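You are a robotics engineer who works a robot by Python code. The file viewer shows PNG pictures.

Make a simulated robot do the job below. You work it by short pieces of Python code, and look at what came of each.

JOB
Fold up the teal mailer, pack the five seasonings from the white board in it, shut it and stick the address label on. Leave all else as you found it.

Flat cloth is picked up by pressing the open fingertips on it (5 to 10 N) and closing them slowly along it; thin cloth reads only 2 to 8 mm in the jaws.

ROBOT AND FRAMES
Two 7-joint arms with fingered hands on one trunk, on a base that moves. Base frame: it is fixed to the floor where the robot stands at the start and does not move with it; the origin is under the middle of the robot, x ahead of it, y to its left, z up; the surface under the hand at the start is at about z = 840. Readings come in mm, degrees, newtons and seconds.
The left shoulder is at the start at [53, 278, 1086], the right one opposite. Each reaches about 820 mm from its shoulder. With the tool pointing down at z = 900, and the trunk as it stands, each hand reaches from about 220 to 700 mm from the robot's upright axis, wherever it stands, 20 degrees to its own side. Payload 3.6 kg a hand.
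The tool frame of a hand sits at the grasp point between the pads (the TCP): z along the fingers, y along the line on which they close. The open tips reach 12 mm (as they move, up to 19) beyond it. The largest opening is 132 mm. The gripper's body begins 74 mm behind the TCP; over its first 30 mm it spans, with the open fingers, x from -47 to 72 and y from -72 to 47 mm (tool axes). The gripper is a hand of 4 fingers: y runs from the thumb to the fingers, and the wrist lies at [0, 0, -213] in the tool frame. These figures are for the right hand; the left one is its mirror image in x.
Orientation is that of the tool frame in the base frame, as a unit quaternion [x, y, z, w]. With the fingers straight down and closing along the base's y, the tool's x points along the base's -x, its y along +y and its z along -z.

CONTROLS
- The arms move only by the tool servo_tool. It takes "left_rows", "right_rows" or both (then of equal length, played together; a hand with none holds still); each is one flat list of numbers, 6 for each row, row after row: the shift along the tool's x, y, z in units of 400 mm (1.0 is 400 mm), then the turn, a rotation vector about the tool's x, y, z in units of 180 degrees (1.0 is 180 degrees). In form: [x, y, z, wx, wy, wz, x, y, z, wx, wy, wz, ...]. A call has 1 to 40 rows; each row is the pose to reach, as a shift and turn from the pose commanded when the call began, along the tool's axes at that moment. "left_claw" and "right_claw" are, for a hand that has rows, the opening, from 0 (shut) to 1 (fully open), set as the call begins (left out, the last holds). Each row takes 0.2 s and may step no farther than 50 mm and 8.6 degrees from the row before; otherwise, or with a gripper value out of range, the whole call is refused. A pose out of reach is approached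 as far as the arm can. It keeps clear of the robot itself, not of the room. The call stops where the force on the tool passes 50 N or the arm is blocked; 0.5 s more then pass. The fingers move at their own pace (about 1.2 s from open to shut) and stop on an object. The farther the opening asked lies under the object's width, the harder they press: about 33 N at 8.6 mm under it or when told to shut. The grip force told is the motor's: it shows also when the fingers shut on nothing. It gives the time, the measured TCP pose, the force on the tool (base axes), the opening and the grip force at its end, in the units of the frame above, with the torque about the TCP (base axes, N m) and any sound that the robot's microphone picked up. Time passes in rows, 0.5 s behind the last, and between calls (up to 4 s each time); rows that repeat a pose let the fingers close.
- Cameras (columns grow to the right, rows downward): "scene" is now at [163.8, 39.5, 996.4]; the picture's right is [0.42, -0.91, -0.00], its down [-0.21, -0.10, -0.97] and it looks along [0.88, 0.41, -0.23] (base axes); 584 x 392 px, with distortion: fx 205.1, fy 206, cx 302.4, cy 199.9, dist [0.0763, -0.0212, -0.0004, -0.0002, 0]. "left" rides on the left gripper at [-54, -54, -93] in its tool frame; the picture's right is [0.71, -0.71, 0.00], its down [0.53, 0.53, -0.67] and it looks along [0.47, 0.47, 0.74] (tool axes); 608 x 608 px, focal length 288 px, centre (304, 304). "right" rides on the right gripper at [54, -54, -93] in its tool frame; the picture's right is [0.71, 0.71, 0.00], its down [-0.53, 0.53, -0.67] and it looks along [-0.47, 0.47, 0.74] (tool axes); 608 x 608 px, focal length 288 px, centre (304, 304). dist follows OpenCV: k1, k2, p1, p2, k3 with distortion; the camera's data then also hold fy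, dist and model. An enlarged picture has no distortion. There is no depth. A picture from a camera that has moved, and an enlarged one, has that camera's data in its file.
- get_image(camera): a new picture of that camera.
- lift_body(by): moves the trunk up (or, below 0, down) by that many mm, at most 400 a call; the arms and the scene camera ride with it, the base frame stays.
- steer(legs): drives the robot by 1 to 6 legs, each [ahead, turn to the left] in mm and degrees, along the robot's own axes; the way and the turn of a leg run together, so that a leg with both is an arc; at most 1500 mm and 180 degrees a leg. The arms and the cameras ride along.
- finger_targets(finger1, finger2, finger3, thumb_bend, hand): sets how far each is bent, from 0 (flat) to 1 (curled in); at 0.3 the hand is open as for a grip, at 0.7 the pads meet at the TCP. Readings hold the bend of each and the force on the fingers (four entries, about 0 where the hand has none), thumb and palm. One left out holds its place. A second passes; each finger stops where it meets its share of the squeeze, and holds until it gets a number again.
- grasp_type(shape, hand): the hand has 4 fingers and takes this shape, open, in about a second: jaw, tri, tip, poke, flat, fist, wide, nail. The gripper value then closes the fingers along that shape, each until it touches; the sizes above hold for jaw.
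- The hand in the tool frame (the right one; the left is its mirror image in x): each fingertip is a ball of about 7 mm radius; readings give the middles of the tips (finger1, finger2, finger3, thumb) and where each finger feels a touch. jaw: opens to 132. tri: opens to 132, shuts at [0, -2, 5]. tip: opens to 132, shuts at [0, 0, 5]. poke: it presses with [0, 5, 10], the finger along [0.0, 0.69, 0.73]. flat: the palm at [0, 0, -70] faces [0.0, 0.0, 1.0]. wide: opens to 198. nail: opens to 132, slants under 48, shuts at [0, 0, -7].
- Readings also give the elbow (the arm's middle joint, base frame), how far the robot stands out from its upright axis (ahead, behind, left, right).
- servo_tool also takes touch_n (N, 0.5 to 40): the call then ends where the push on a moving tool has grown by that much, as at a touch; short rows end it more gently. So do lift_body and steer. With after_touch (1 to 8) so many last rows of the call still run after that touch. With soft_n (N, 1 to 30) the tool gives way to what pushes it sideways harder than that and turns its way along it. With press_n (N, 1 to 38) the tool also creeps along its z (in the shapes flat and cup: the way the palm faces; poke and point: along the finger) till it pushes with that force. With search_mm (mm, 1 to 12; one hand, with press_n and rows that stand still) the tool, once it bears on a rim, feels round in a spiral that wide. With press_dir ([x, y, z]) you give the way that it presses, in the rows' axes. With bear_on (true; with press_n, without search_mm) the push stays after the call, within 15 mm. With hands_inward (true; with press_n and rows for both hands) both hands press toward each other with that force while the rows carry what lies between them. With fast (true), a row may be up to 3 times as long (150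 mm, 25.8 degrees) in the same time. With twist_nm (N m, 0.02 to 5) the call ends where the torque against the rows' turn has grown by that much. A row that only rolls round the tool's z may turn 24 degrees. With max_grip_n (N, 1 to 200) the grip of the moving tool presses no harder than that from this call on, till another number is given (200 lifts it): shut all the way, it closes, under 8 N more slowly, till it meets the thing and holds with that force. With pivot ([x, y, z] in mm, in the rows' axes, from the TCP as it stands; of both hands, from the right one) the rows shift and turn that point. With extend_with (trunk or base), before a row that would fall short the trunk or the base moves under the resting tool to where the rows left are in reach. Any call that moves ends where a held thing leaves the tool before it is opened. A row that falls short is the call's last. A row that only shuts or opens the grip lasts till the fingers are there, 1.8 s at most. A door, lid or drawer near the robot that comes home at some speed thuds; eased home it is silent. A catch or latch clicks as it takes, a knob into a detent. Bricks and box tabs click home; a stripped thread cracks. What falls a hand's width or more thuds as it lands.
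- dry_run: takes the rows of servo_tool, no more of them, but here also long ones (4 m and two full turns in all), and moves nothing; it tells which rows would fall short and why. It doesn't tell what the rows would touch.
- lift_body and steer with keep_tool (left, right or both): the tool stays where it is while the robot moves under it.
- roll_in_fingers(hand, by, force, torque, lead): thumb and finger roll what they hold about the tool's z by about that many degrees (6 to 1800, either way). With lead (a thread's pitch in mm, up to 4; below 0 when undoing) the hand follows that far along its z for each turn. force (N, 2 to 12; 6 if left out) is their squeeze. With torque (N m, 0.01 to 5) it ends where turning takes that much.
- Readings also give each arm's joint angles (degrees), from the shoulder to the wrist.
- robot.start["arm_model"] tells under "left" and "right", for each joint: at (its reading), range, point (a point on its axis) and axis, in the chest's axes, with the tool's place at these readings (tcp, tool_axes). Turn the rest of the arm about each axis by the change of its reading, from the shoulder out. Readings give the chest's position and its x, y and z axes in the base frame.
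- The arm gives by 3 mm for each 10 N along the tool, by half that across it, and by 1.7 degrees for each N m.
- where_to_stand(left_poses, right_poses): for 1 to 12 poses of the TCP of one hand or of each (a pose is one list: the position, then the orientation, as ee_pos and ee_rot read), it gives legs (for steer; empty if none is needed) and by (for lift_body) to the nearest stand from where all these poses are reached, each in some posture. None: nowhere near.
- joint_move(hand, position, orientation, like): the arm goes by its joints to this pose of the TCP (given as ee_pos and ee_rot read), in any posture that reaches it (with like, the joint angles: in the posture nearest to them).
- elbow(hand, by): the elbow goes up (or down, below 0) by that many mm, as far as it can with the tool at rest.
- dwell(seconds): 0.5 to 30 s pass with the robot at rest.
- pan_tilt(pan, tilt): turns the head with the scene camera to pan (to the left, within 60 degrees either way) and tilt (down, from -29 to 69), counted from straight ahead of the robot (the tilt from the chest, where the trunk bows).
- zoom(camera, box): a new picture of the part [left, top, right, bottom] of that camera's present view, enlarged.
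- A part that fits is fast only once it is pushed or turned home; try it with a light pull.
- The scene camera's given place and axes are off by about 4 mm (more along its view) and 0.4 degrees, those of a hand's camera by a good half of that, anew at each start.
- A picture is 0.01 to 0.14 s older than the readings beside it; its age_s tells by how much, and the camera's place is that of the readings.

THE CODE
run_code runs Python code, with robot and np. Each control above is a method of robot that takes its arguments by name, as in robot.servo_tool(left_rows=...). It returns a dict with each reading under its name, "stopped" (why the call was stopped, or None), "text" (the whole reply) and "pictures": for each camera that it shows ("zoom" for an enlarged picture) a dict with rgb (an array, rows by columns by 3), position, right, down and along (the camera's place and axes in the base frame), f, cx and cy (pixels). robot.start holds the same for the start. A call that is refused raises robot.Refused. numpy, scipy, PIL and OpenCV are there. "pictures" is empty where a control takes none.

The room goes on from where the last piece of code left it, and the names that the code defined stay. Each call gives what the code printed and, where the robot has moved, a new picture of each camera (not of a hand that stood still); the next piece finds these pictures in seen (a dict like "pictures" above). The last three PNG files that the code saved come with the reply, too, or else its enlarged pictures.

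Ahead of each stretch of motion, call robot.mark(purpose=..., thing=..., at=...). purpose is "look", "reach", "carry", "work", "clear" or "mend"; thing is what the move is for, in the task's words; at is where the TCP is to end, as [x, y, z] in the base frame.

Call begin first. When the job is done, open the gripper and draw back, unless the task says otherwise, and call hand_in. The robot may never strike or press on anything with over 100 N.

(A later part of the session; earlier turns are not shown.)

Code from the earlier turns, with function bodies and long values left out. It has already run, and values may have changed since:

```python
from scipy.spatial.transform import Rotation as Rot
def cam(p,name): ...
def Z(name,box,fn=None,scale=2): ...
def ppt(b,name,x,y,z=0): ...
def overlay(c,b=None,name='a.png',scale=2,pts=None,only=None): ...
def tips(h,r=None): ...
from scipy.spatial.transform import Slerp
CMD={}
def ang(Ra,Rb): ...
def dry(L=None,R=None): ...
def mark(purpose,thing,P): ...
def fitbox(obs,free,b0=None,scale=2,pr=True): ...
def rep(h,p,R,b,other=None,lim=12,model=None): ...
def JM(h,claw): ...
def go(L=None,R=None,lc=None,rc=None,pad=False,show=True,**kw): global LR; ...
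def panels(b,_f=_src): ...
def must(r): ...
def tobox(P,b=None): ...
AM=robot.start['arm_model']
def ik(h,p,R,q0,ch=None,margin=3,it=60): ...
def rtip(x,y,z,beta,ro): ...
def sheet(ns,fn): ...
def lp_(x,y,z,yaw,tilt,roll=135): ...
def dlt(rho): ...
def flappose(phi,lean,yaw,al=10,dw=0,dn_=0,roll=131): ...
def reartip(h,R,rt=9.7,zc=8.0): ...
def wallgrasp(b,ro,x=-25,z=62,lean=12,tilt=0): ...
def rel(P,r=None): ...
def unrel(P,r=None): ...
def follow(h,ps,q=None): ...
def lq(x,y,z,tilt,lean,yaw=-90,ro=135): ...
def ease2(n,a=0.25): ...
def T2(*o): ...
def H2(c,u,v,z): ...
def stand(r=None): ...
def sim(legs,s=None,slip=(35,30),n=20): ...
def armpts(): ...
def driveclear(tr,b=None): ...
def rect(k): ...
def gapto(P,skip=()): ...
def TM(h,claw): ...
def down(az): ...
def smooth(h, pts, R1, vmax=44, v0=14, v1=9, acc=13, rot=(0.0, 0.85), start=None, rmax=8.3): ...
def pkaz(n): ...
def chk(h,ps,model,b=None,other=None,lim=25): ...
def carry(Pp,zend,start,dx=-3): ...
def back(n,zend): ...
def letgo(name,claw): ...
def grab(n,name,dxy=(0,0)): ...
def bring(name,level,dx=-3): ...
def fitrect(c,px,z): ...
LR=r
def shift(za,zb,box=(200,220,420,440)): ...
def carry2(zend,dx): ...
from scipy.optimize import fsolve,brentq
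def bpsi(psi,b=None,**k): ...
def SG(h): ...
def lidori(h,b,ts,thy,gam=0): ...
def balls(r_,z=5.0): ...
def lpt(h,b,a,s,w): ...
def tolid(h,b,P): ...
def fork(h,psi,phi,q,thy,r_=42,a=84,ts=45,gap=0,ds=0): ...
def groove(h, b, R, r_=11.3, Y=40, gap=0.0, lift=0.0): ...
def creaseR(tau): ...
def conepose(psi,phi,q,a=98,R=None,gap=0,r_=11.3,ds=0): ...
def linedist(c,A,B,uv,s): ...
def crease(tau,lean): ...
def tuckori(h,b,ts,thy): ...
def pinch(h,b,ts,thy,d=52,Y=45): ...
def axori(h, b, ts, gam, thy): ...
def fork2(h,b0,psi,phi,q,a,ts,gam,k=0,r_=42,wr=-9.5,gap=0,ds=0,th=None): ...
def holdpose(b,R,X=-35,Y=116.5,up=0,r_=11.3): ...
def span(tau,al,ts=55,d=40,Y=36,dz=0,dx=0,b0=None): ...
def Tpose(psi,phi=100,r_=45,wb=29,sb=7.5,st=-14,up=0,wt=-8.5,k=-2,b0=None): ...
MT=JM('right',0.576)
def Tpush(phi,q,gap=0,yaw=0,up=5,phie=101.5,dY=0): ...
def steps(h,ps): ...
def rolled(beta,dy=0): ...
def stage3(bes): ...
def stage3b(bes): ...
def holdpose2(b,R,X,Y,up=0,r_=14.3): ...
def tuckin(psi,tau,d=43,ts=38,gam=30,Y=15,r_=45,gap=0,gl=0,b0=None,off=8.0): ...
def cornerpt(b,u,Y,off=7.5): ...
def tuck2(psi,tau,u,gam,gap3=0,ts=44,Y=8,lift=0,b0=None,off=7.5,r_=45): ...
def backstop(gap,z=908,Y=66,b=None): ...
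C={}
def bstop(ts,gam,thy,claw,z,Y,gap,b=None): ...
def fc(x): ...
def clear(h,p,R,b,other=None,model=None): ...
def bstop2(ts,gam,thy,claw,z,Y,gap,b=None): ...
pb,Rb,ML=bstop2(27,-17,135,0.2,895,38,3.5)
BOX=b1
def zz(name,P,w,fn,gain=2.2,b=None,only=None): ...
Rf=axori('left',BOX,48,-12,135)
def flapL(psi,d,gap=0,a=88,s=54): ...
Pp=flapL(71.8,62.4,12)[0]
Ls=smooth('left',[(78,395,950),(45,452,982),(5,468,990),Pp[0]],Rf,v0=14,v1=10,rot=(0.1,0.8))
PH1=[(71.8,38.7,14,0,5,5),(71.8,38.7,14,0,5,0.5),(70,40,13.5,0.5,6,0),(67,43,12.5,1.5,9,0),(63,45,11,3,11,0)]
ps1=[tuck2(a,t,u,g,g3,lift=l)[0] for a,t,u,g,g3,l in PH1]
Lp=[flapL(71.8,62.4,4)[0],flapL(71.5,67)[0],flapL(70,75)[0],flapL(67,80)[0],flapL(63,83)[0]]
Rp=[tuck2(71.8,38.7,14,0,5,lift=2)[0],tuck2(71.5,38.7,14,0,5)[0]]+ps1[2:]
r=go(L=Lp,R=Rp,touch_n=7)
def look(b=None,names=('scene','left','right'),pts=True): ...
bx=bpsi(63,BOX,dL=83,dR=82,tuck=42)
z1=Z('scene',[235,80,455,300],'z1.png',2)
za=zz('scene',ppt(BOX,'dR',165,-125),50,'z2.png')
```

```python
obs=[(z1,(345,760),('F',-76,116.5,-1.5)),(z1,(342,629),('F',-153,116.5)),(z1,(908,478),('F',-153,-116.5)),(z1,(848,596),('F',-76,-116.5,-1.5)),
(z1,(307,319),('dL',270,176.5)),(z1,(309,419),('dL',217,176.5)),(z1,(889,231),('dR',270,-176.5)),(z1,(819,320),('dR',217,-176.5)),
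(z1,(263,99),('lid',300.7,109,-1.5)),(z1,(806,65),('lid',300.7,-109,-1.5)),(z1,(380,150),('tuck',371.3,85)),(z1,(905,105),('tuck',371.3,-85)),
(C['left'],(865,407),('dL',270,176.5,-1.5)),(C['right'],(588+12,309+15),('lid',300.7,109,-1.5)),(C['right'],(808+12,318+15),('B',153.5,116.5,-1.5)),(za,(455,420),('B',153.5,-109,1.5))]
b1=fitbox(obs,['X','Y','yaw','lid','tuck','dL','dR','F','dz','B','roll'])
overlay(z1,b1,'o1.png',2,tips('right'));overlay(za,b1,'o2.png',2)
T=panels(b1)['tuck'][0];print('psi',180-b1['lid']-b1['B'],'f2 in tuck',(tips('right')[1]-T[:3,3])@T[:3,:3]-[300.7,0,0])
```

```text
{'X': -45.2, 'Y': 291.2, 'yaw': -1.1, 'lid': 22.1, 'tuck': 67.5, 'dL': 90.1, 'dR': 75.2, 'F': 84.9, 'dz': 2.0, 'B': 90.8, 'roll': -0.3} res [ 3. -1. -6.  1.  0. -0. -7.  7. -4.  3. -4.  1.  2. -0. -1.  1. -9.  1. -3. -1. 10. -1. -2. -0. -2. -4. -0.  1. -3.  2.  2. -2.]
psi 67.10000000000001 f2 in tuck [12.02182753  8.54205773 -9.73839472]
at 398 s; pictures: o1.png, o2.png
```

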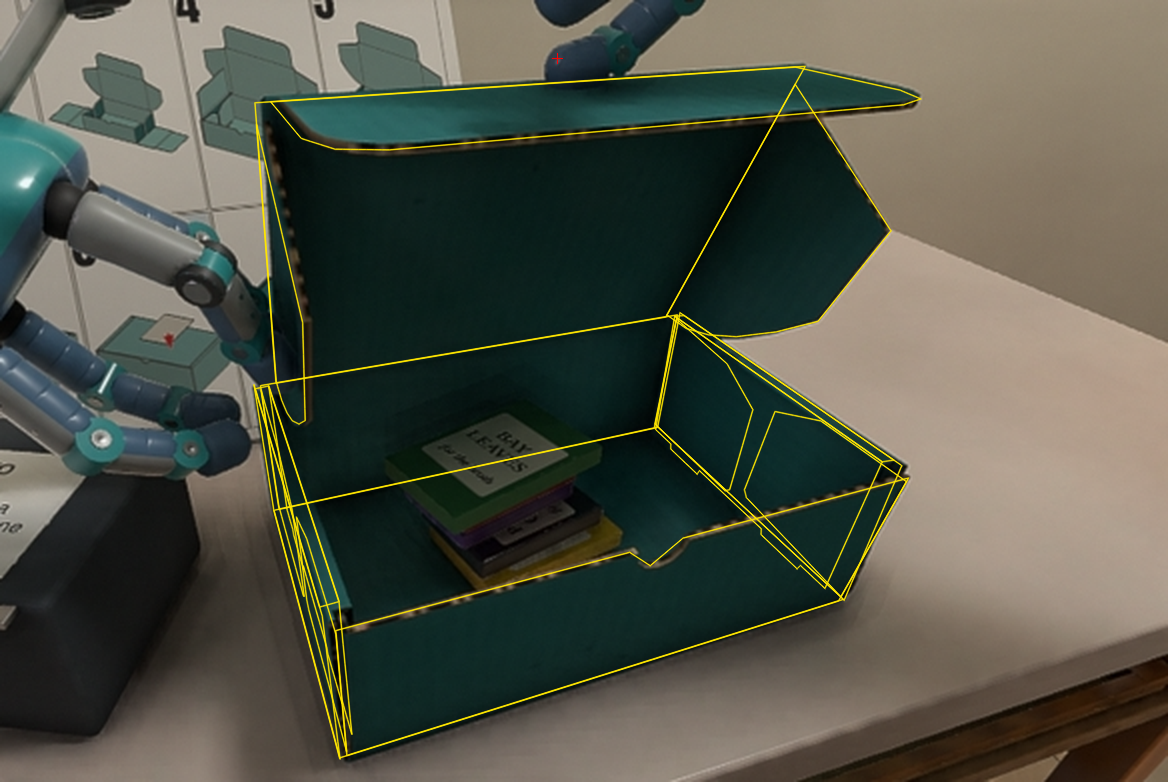

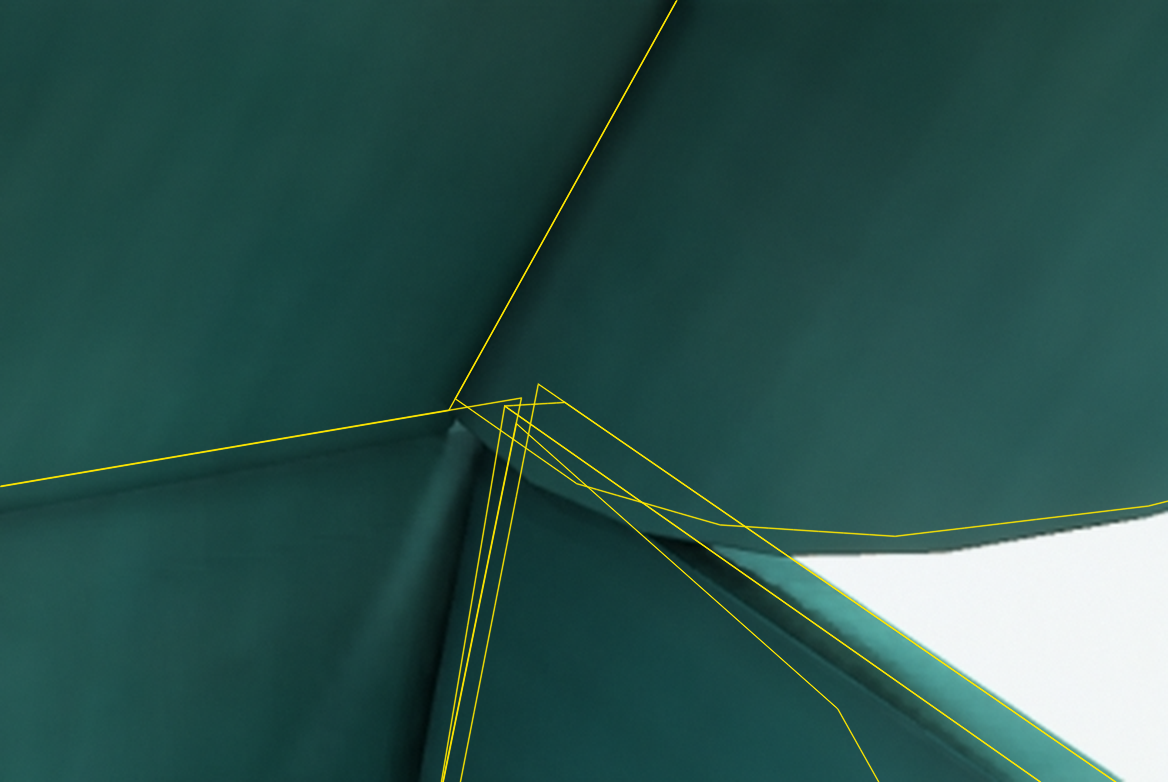

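```python
BOX=dict(b1,X=-44.2,B=91.5,lid=21.4,roll=0)
P1=[tuck2(68.5,54,12,2.5,11,off=8.5)[0],tuck2(70.5,42,10,2,9,off=8.5,lift=2)[0],tuck2(71,40,5,2,9,off=8.5,lift=3)[0]]
print(steps('right',P1),[P[0].round(1) for P in P1],CMD['right'][0])
mark('mend','lid of the mailer',P1[-1][0])
r=go(R=P1)
z1=Z('scene',[235,80,455,300],'z1.png',2)
C['right']=cam(r['pictures']['right'],'right');_=overlay(C['right'],bpsi(71,BOX,tuck=40),'o_right.png',2,tips('right'))
```

```text
[(7, 4.2), (22, 13.5), (9, 2.6)] [array([ -40.3,  327.8, 1103.5]), array([ -19.2,  327.5, 1108.6]), array([ -10.5,  327.1, 1107.3])] [ -44.17467231  327.72881322 1097.51163249]
Traceback (most recent call last):
  File "code293", line 5, in <module>
    r=go(R=P1)
  File "code36", line 10, in go
    r=robot.servo_tool(**a,**kw)
Refused: row 2 steps farther than a row can; nothing moved
at 398 s; pictures: scene
```

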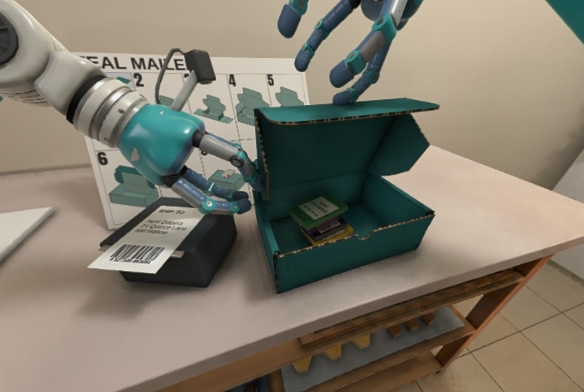

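```python
R0=CMD['right'][1];R1=tuck2(71,40,5,2,2,off=8.5,lift=2)[0][1];print(ang(R0,R1))
sl=Slerp([0,1],Rot.from_matrix([R0,R1]))
def f2at(psi,tau,u,lift,R,Y=8):
    b=bpsi(psi,BOX,tuck=tau);return (cornerpt(b,u,Y,8.5+lift)-R@balls(45)[1],R)
P1=[f2at(68.5,54,12,0,sl(0.33).as_matrix()),f2at(70.5,42,10,2,sl(0.8).as_matrix()),f2at(71,40,5,3,R1)]
print(steps('right',P1),[P[0].round(1) for P in P1],CMD['right'][0])
r=go(R=P1)
z1=Z('scene',[235,80,455,300],'z1.png',2)
C['right']=cam(r['pictures']['right'],'right');_=overlay(C['right'],bpsi(71,BOX,tuck=40),'o_right.png',2,tips('right'))
```

```text
3.9222075891629533
[(10, 1.3), (13, 1.8), (7, 0.8)] [array([ -36. ,  327.9, 1103.9]), array([ -24. ,  327.7, 1108.6]), array([ -16.8,  327.6, 1107.4])] [ -44.17467231  327.72881322 1097.51163249]
t=399.1 stopped=None chestz=1210.2
 l: p[-37.8 426.4 964.6] z[-0.14 -0.74 -0.65] y[ 0.59  0.47 -0.66] F[ 0.4 -0.3  0.2] w26.0 ff[0.0, 0.1, 0.1, 0.0, 0.5, 0.0] q[ 48  42 -52 109 -95  54 -58]
 r: p[ -14.6  325.9 1108.5] z[ 0.04  0.69 -0.72] y[ 0.   -0.72 -0.69] F[-0.2  0.1  0.1] w76.5 ff[0.1, 0.0, 0.0, 0.0, 0.1, 0.0] q[ 59  31 -25  94 -87  92 -40]
 >> left_touch: [-, -, -, [-3.9, -21.3, 12.6]]
 >> right joints allow a turn about the tool's z of: [210.0, -130.0]
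Traceback (most recent call last):
  File "code294", line 9, in <module>
    C['right']=cam(r['pictures']['right'],'right');_=overlay(C['right'],bpsi(71,BOX,tuck=40),'o_right.png',2,tips('right'))
                   ~~~~~~~~~~~~~^^^^^^^^^
KeyError: 'right'
at 399 s; pictures: scene, right, z1.png
```

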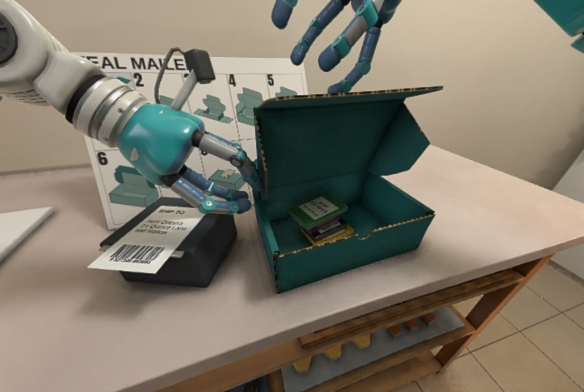

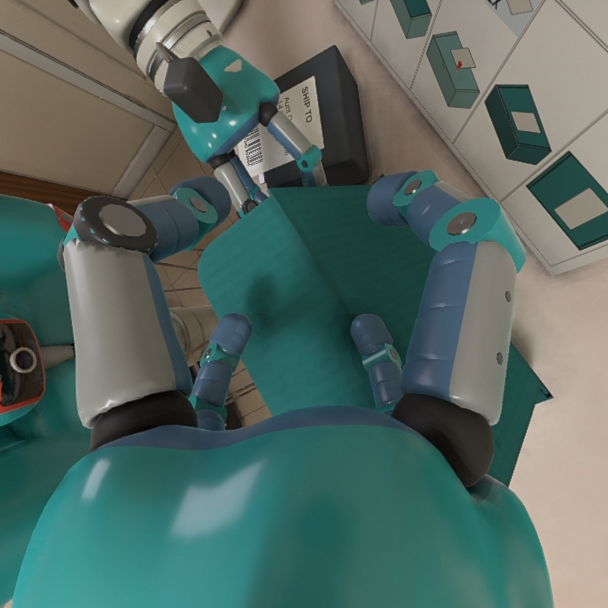

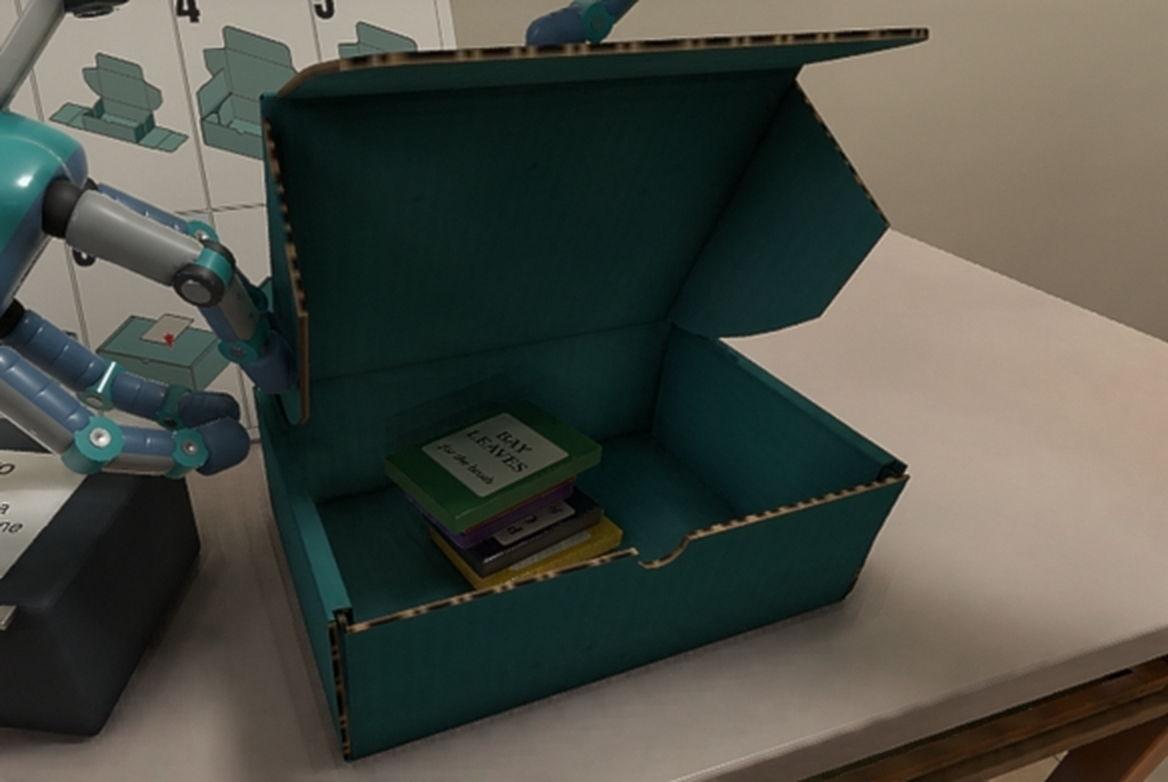

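```python
C['right']=cam(robot.get_image(camera='right')['pictures']['right'],'right');C['left']=cam(robot.get_image(camera='left')['pictures']['left'],'left')
obs=[(z1,(345,760),('F',-76,116.5,-1.5)),(z1,(342,629),('F',-153,116.5)),(z1,(908,478),('F',-153,-116.5)),(z1,(848,596),('F',-76,-116.5,-1.5)),
(z1,(303,316),('dL',270,176.5)),(z1,(305,417),('dL',217,176.5)),(z1,(889,226),('dR',270,-176.5)),(z1,(821,316),('dR',217,-176.5)),
(z1,(261,95),('lid',300.7,109,-1.5)),(z1,(350,63),('tuck',371.3,85)),(z1,(915,34),('tuck',371.3,-85)),
(C['right'],(538+12,370+15),('lid',300.7,109,-1.5)),(za,(455,420),('B',153.5,-109,1.5))]
b1=fitbox(obs,['X','Y','yaw','lid','tuck','dL','dR','F'])
overlay(z1,b1,'o1.png',2,tips('right'));overlay(C['right'],b1,'o2.png',2,tips('right'));overlay(C['left'],b1,'o3.png',2)
def rel2(b,i=1):
    o=[]
    for k in('tuck','lid'):
        T=panels(b)[k][0];o.append((k,((tips('right')[i]-T[:3,3])@T[:3,:3]-[300.7,0,0]).round(1)))
    return o
print('psi',180-b1['lid']-b1['B'],rel2(b1))
```

```text
{'X': -43.3, 'Y': 292.2, 'yaw': -1.5, 'lid': 20.5, 'tuck': 52.8, 'dL': 91.0, 'dR': 73.3, 'F': 83.3} res [ -3.  -7. -11.   1.  -0.   4. -12.   7.  -1.  -4.  -0.  -4.   2.  -0.  -1.   2.  -9.  -2.  29.  -4.  -3.   1.  -3.   0.  -1.   3.]
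psi 68.0 [('tuck', array([ -5.9,   5.6, -16.8])), ('lid', array([  9.8,   5.6, -14.8]))]
at 399 s; pictures: o1.png, o2.png, o3.png
```

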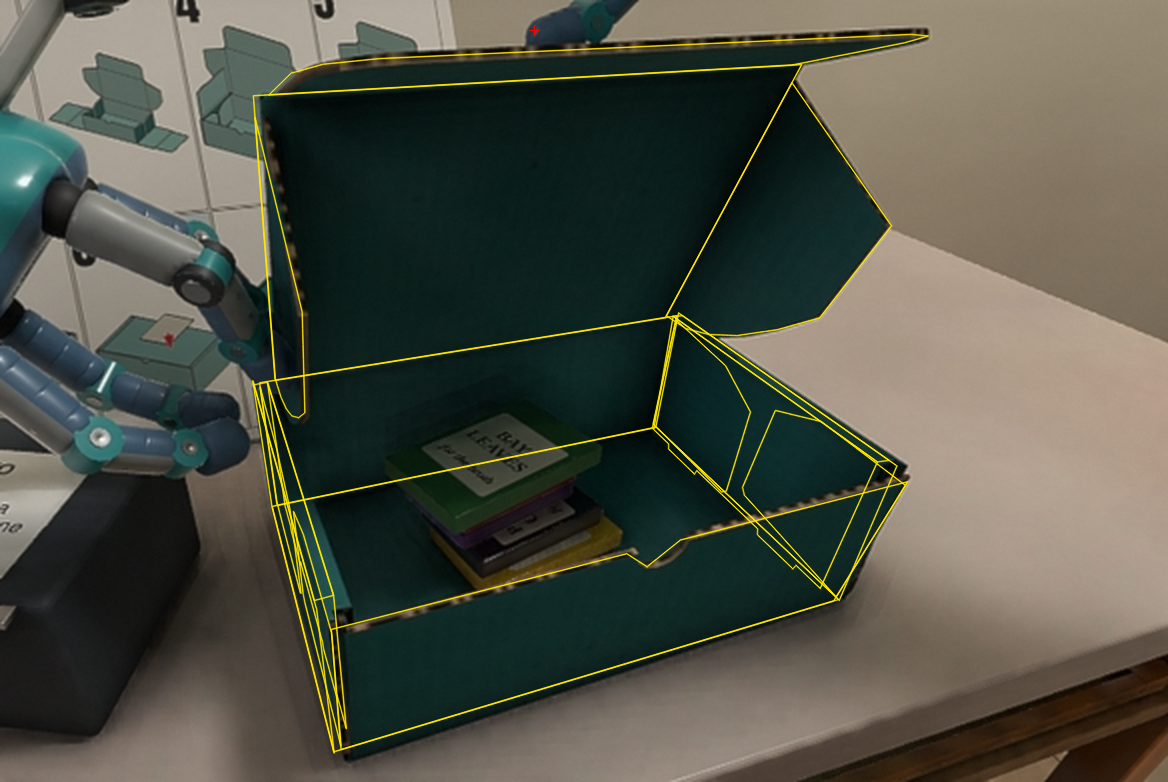

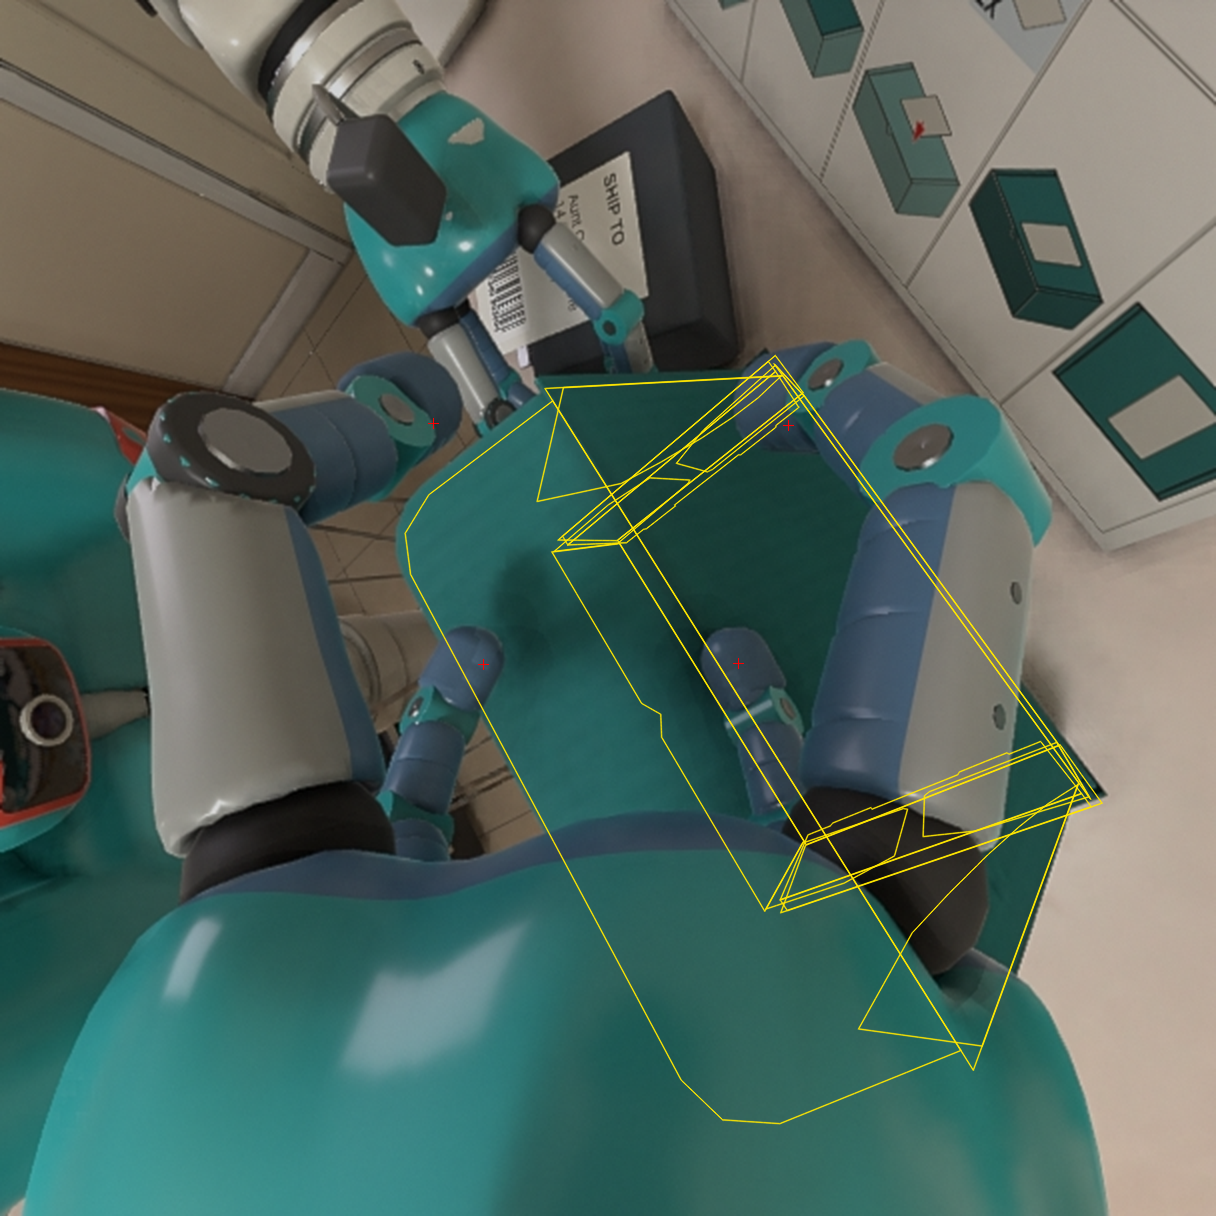

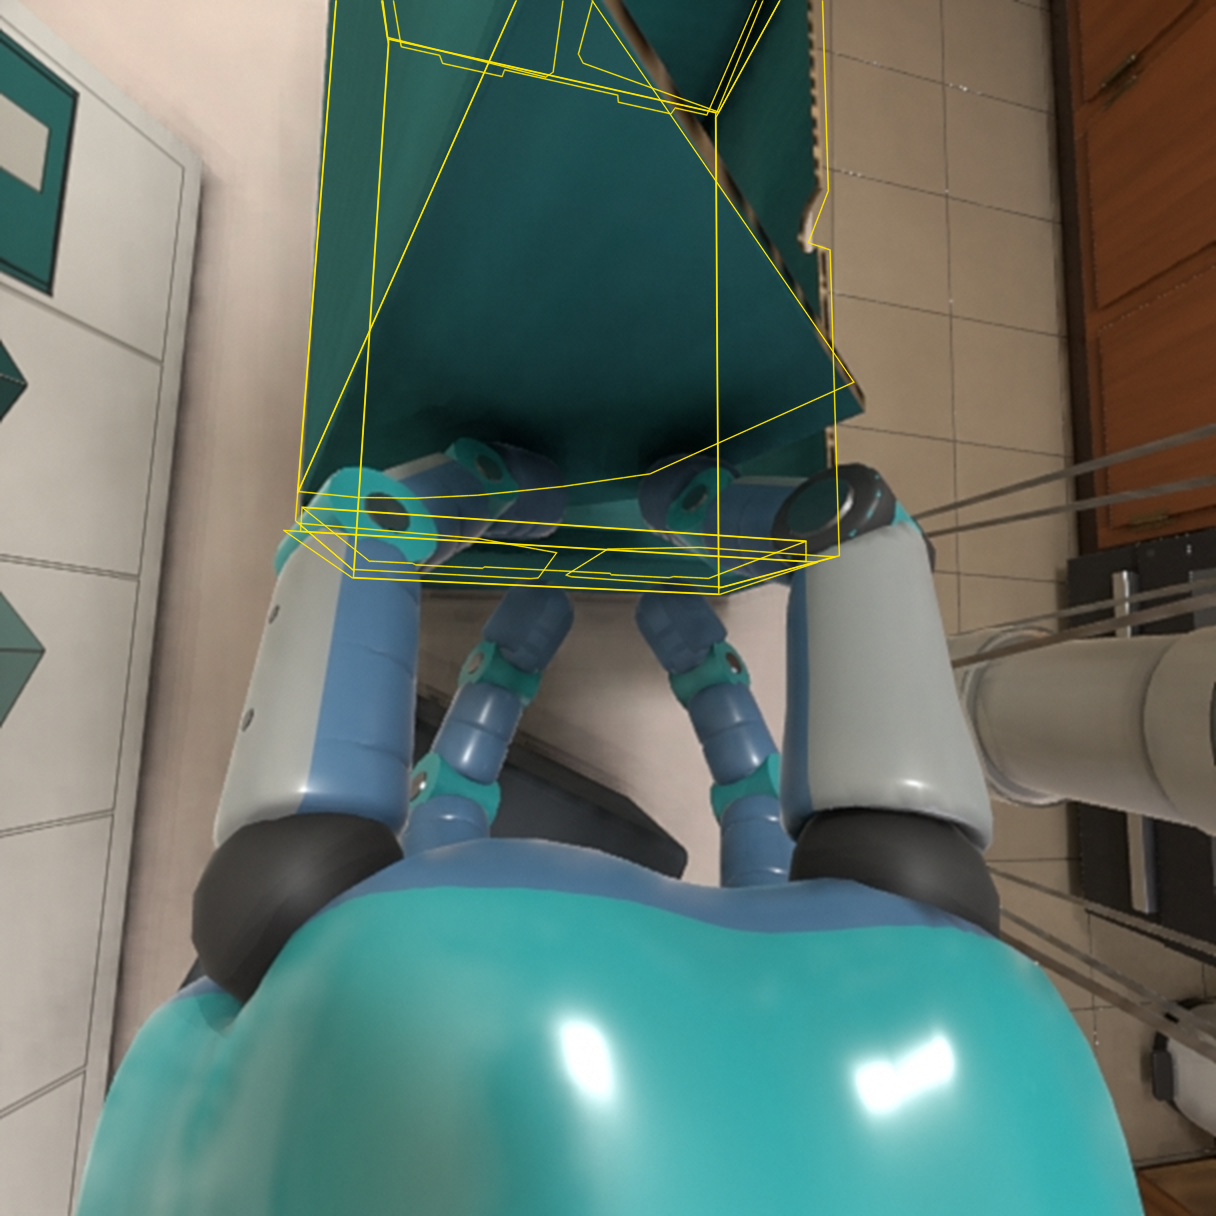

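```python
BOX=dict(b1,X=-44.0,Y=291.5,yaw=-1.2,F=84.5)
R1=CMD['right'][1]
P1=[f2at(68,53,2,1.5,R1),f2at(67,55,2,-1.5,R1),f2at(65.5,57,2,-3,R1),f2at(63.5,57,2,-3,R1),f2at(61,56,2,-2.5,R1),f2at(58,55,2,-1.5,R1)]
print(steps('right',P1))
mark('work','lid of the mailer',P1[-1][0])
r=go(R=P1,touch_n=9)
z1=Z('scene',[235,80,455,300],'z1.png',2)
look(bpsi(58,BOX,tuck=55,dR=84),('left','right'))
```

```text
[(12, 0.0), (5, 0.0), (5, 0.0), (5, 0.0), (6, 0.0), (7, 0.0)]
t=401.3 stopped=None chestz=1210.2
 l: p[-38.2 426.5 964.7] z[-0.14 -0.75 -0.65] y[ 0.59  0.47 -0.66] F[ 0.2  0.7 -0.6] w26.6 ff[0.0, 0.0, 0.1, 0.0, 0.5, 0.0] q[ 48  42 -52 109 -95  54 -58]
 r: p[ -51.1  331.3 1090.6] z[ 0.04  0.69 -0.72] y[ 0.01 -0.72 -0.7 ] F[-0.4  1.3  6.6] w75.0 ff[0.0, 5.8, 0.0, 0.1, 0.1, 0.0] q[ 53  33 -26 104 -88  91 -36]
 >> left_touch: [-, -, -, [-4.3, -21.4, 12.7]]
 >> right_touch: [-, [3.4, 47.2, 10.4], -, -]
 >> right joints allow a turn about the tool's z of: [210.0, -130.0]
at 402 s; pictures: scene, right, z1.png, o_left.png, o_right.png
```

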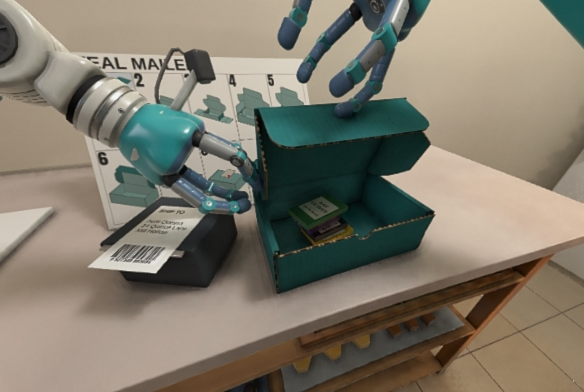

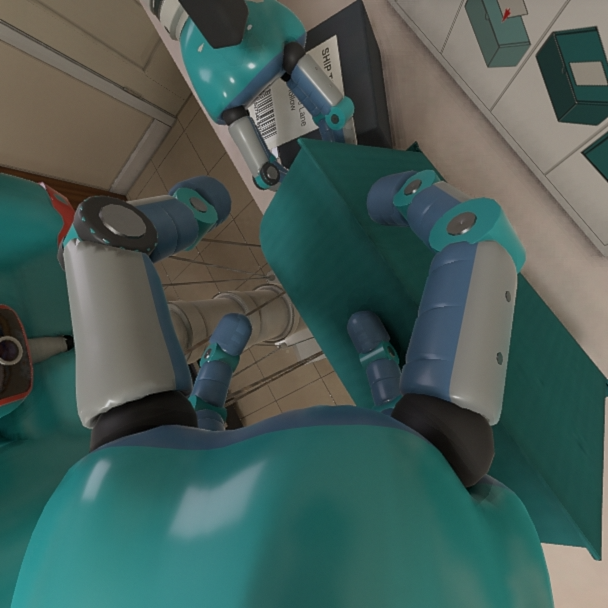

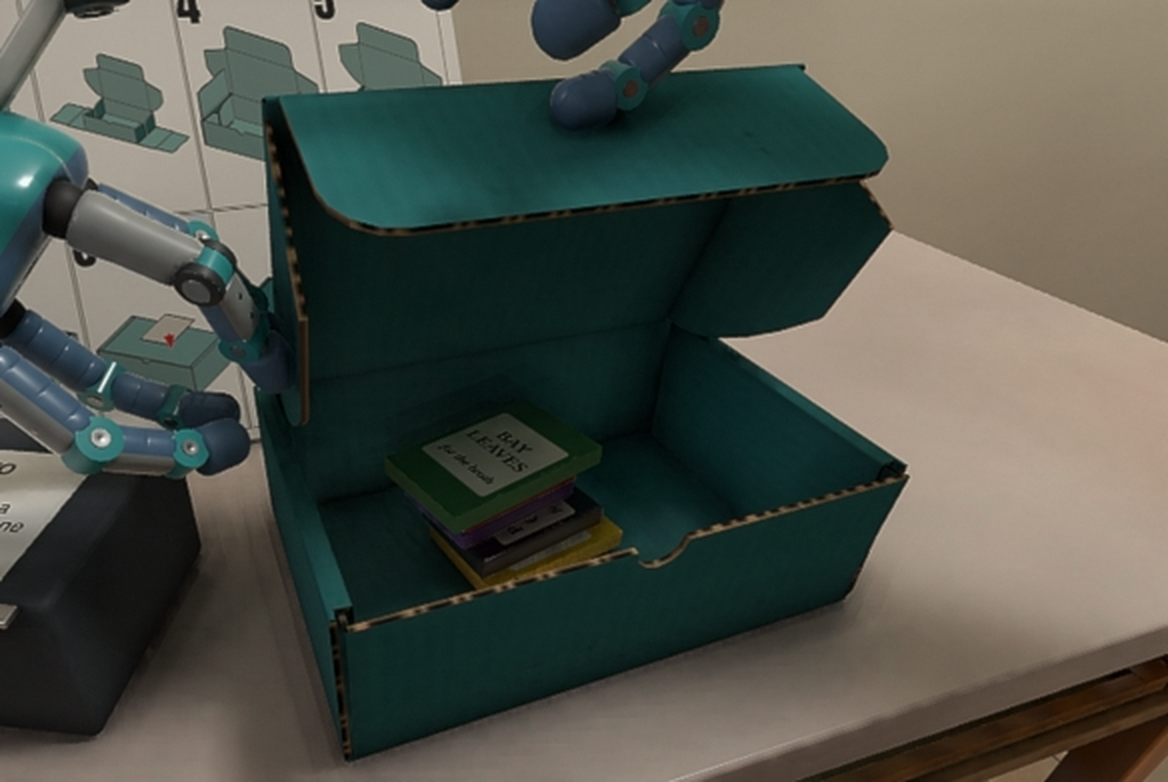

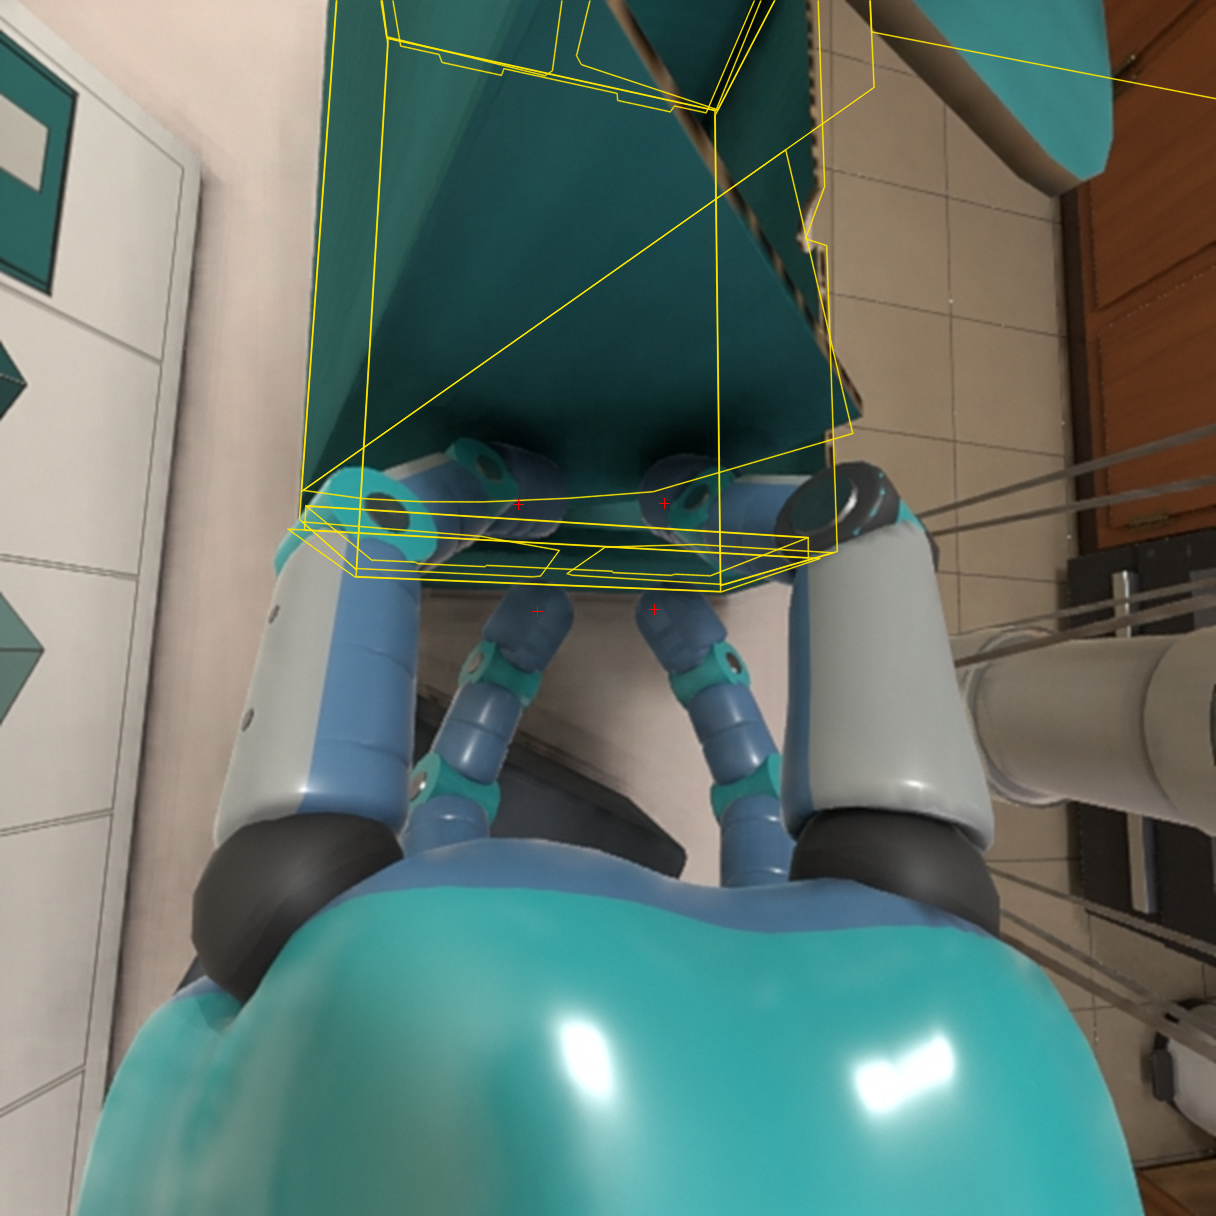

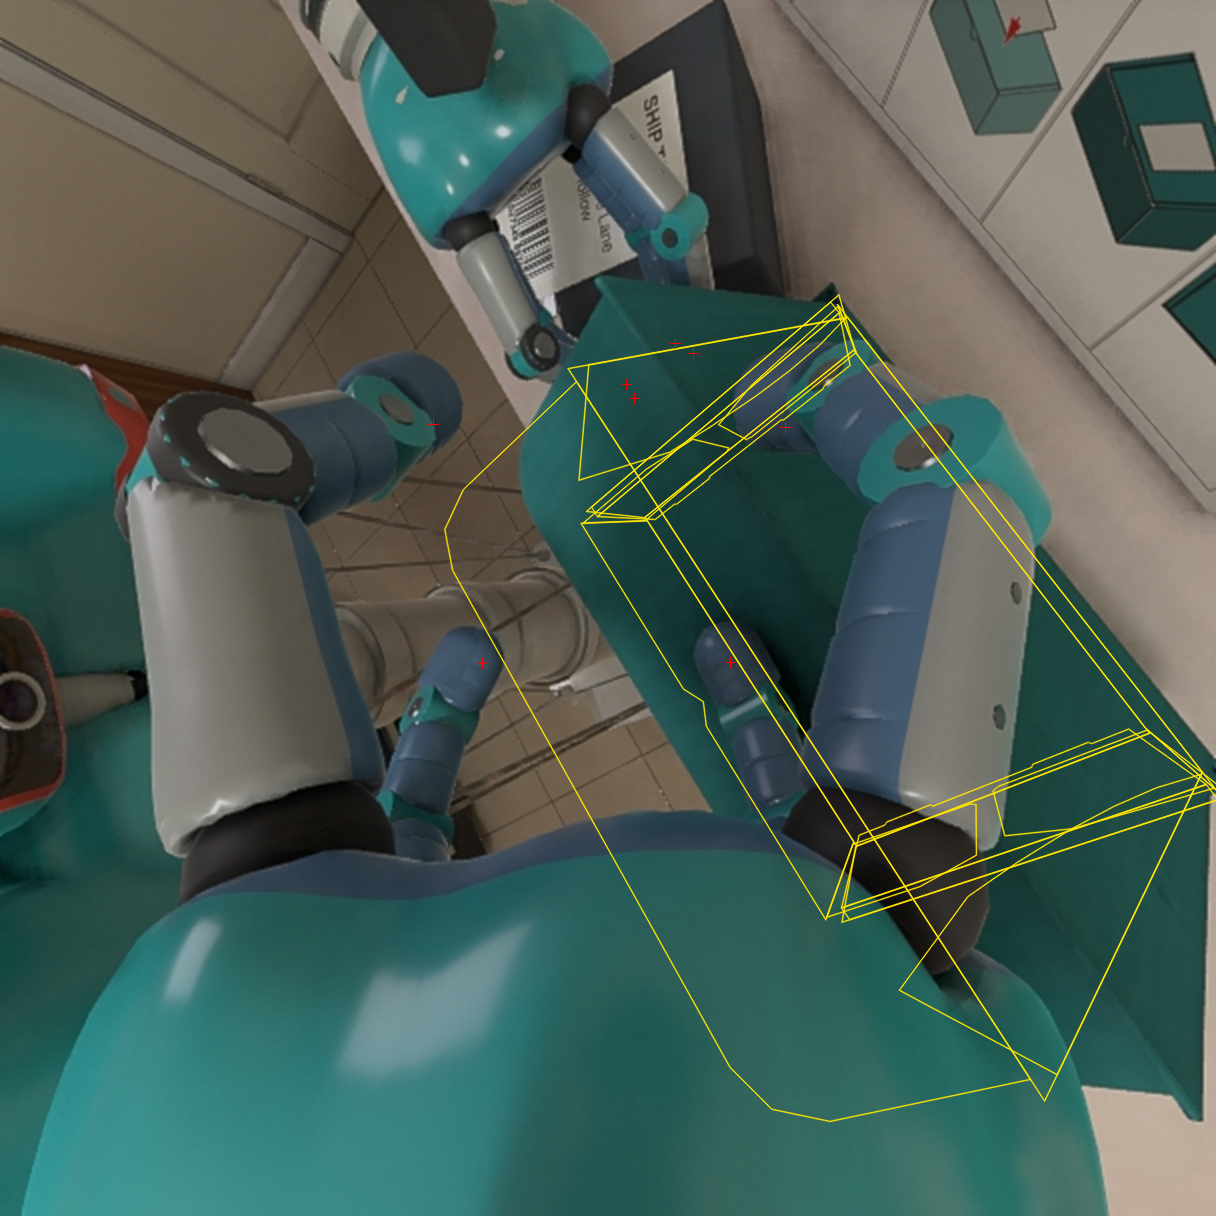

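```python
RG=52.;CG=(RG-7)/66;MG=JM('right',CG)
def gable(psi,tau,d3,Y2,gam=None,g1=0,g3=0,ts=40,dR=89,b0=None,off=8.5):
    b=bpsi(psi,b0 or BOX,tuck=tau,dR=dR,dL=89);TL=panels(b)['lid'][0]
    def f(g):
        R=axori('right',b,ts,g,180);B=balls(RG)@R.T;ey_=TL[:3,1];Y3=Y2+(B[2]-B[1])@ey_
        p=ppt(b,'tuck',300.7+d3,Y3,-off-g3)-B[2];l=(p+B-TL[:3,3])@TL[:3,:3]-[153.5,0,0];return p,R,l
    if gam is None: gam=brentq(lambda g:max(f(g)[2][0,2],f(g)[2][3,2] if f(g)[2][3,0]<147 else -99)+off+g1,-psi+5,-psi+60)
    p,R,l=f(gam);return (p,R),b,gam,l
GP=[(68,55,45,-146,-27,0,6,73),(68,62,45,-132,-27,0,3,73),(68,62,45,-118,-27,0,1,89),(62,65,45,-118,-27,0,0,89),(56,68,45,-118,-26,0,0,89),(50,72,45,-121,None,1,0,87),(45,80,45,-127,None,0,0,87),(40,90,45,-131,None,0,0,87),(36,100,45,-131,None,0,0,88),(32.5,110,45,-131,None,0,0,88),(26,110,45,-131,None,0,0,88),(21,110,45,-131,None,0,0,88)]
gps=[]
for a,t,d3,Y2,g,g1,g3,dR in GP:
    P,b,gm,l=gable(a,t,d3,Y2,g,g1,g3,dR=dR);gps.append(P)
    tip=tobox(ppt(b,'tuck',371.3,0),b)
    print((a,t),P[0].round(0),'gam',round(gm),'f1',l[0].round(0),'f2',l[1].round(0),'th',l[3].round(0),'tip',tip[[0,2]].round(0),'|',rep('right',*P,b,model=MG,lim=8))
for q,e_ in follow('right',gps): print(q.round(0),round(e_,3))
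```

```text
(68, 55) [ -20.  182. 1062.] gam -27 f1 [ 106. -106.  -40.] f2 [ 124. -146.   20.] th [168. -66. -31.] tip [-50. 230.] | tuck/f3d:5.9
(68, 62) [ -23.  196. 1053.] gam -27 f1 [100. -92. -34.] f2 [ 117. -132.   25.] th [161. -52. -25.] tip [-51. 221.] | tuck/f3d:2.7 dR/f2d:5.8
(68, 62) [ -23.  210. 1051.] gam -27 f1 [ 98. -78. -33.] f2 [ 116. -118.   26.] th [159. -38. -24.] tip [-51. 221.] | dR/f2d:-0.3 tuck/f3d:0.7
(62, 65) [ -38.  210. 1037.] gam -27 f1 [ 89. -78. -22.] f2 [ 112. -118.   35.] th [150. -38. -20.] tip [-66. 204.] | dR/f2d:-0.4 tuck/f3d:-0.3
(56, 68) [ -51.  210. 1023.] gam -26 f1 [ 82. -78. -13.] f2 [ 110. -118.   41.] th [144. -38. -16.] tip [-77. 185.] | dR/f2d:-0.5 tuck/f3d:-0.3 lid/f1d:4.7 lid/thd:7.6
(50, 72) [ -62.  207. 1009.] gam -21 f1 [ 78. -81.  -9.] f2 [ 108. -121.   45.] th [139. -41. -14.] tip [-86. 164.] | tuck/f3d:-0.3 lid/f1d:0.7 dR/f2d:0.8 lid/thd:5.2
(45, 80) [-67. 202. 996.] gam -15 f1 [ 73. -87.  -9.] f2 [ 102. -127.   46.] th [135. -47. -12.] tip [-88. 141.] | lid/f1d:-0.3 tuck/f3d:-0.3 lid/thd:3.1 dR/f2d:6.8 tuck/f3m:7.5
(40, 90) [-68. 198. 982.] gam -9 f1 [ 67. -91.  -8.] f2 [  94. -131.   47.] th [128. -51. -10.] tip [-84. 118.] | lid/f1d:-0.3 tuck/f3d:-0.3 lid/thd:1.6 tuck/f3m:5.8
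(36, 100) [-66. 198. 970.] gam -5 f1 [ 59. -91.  -8.] f2 [  86. -131.   47.] th [121. -51. -10.] tip [-76. 101.] | lid/f1d:-0.3 tuck/f3d:-0.3 lid/thd:1.1 tuck/f3m:3.7
(32.5, 110) [-62. 197. 961.] gam -1 f1 [ 51. -91.  -8.] f2 [  78. -131.   47.] th [113. -51. -10.] tip [-65.  88.] | lid/f1d:-0.3 tuck/f3d:-0.3 tuck/f3m:1.4 lid/thd:1.5 sR/f2d:3.1 tR/f2d:4.3
(26, 110) [-66. 198. 950.] gam 5 f1 [ 51. -91.  -8.] f2 [  78. -131.   47.] th [113. -51. -10.] tip [-66.  72.] | lid/f1d:-0.3 tuck/f3d:-0.3 tuck/f3m:1.4 lid/thd:1.5 sR/f2d:2.9 eFR/f2d:5.9 tR/f2d:6.3
(21, 110) [-68. 198. 942.] gam 10 f1 [ 51. -91.  -9.] f2 [  78. -131.   47.] th [113. -51. -10.] tip [-65.  60.] | lid/f1d:-0.3 tuck/f3d:-0.3 tuck/f3m:1.4 lid/thd:1.5 sR/f2d:2.9 F/f3d:5.3 eFR/f2d:5.7
[ 65.  39. -36.  60. -69. 112. -53.] 0.0
[ 64.  39. -36.  63. -69. 110. -51.] 0.0
[ 63.  38. -36.  64. -70. 109. -49.] 0.0
[ 60.  39. -36.  70. -70. 107. -48.] 0.0
[ 56.  41. -36.  75. -70. 105. -47.] 0.0
[ 52.  43. -35.  81. -72. 101. -49.] 0.0
[ 48.  45. -33.  87. -75.  97. -52.] 0.0
[ 44.  47. -32.  91. -78.  92. -56.] 0.0
[ 42.  48. -31.  94. -81.  89. -59.] 0.0
[ 40.  47. -31.  94. -83.  86. -61.] 0.0
[ 36.  49. -30.  99. -86.  81. -64.] 0.0
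[ 32.  49. -29. 102. -89.  77. -67.] 0.0
at 402 s; pictures: none, as the robot has not moved
```

```python
Rs=smooth('right',[(-48,326,1108),(-36,275,1116),(-24,205,1103),(-20,184,1078),gps[0][0]],gps[0][1],v0=9,v1=7,vmax=36,acc=10,rot=(0.1,0.85))
print(steps('right',Rs))
for t in (52,65): chk('right',Rs[2:],MG,bpsi(68,BOX,tuck=t))
print([rep('right',*P,bpsi(68,BOX,tuck=55),model=MG,lim=10) for P in Rs])
print(AM['right']['range'])
_=dry(R=Rs+gps[1:])
```

```text
[(8, 0.0), (16, 1.1), (26, 5.2), (33, 6.4), (33, 6.4), (33, 6.4), (24, 3.3), (15, 0.0), (6, 0.0)]
7 rows [('tuck', (3.5, 'f3d', 6)), ('lid', (14.3, 'f2d', 2)), ('dR', (19.1, 'f2d', 3))]
7 rows [('tuck', (7.8, 'f2d', 2)), ('lid', (14.3, 'f2d', 2)), ('dR', (19.1, 'f2d', 3))]
['tuck/f2d:-7.0 tuck/f2m:-3.9 tuck/f2p:5.8', 'tuck/f2d:-0.7', 'tuck/f2d:4.9', 'tuck/f2d:7.4', 'tuck/f2d:5.1', '', '', '', 'tuck/f3d:5.9']
[[-66.0, 170.0], [-23.0, 147.0], [-147.0, 147.0], [2.0, 144.0], [-164.0, 164.0], [-115.0, 115.0], [-172.0, 172.0]]
every row is in reach
right fingertips at the last pose, as now bent (base frame): [[473.0, 142.0, 947.0], [447.0, 98.0, 911.0], [390.0, 112.0, 931.0], [416.0, 157.0, 967.0]]
at 402 s; pictures: scene
```

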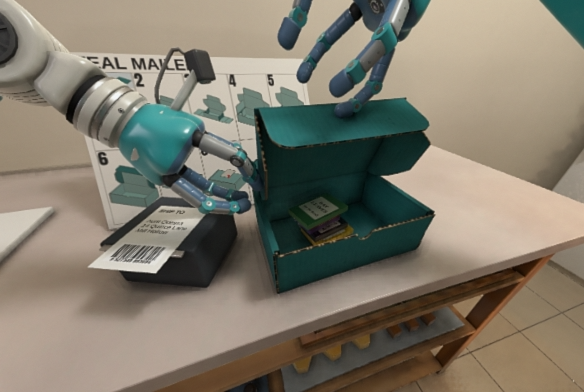

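```python
Rs=smooth('right',[(-48,327,1116),(-36,275,1123),(-24,203,1106),(-20,183,1078),gps[0][0]],gps[0][1],v0=14,v1=7,vmax=36,acc=10,rot=(0.1,0.85))
mark('mend','right dust flap of the mailer',gps[0][0])
r=go(R=Rs,rc=CG)
z1=Z('scene',[235,80,455,300],'z1.png',2)
look(bpsi(68,BOX,tuck=60,dR=73),('right',))
```

```text
t=403.8 stopped=None chestz=1210.7
 l: p[-37.9 426.3 964.5] z[-0.14 -0.74 -0.65] y[ 0.59  0.46 -0.66] F[0.3 0.8 0.9] w26.7 ff[0.1, 0.0, 0.0, 0.1, 0.5, 0.0] q[ 48  42 -52 109 -95  54 -58]
 r: p[ -24.6  181.7 1062.1] z[-0.33  0.65 -0.68] y[-0.31 -0.76 -0.58] F[ 0.2 -0.1  1.1] w90.4 ff[0.0, 0.0, 0.5, 0.0, 0.0, 0.0] q[ 69  45 -49  62 -58 105 -55]
 >> left_touch: [-, -, -, [-4.1, -20.6, 13.4]]
 >> right_touch: [-, -, [-55.0, 4.6, 13.3], -]
 >> right joints allow a turn about the tool's z of: [260.0, -120.0]
at 404 s; pictures: scene, right, z1.png, o_right.png
```

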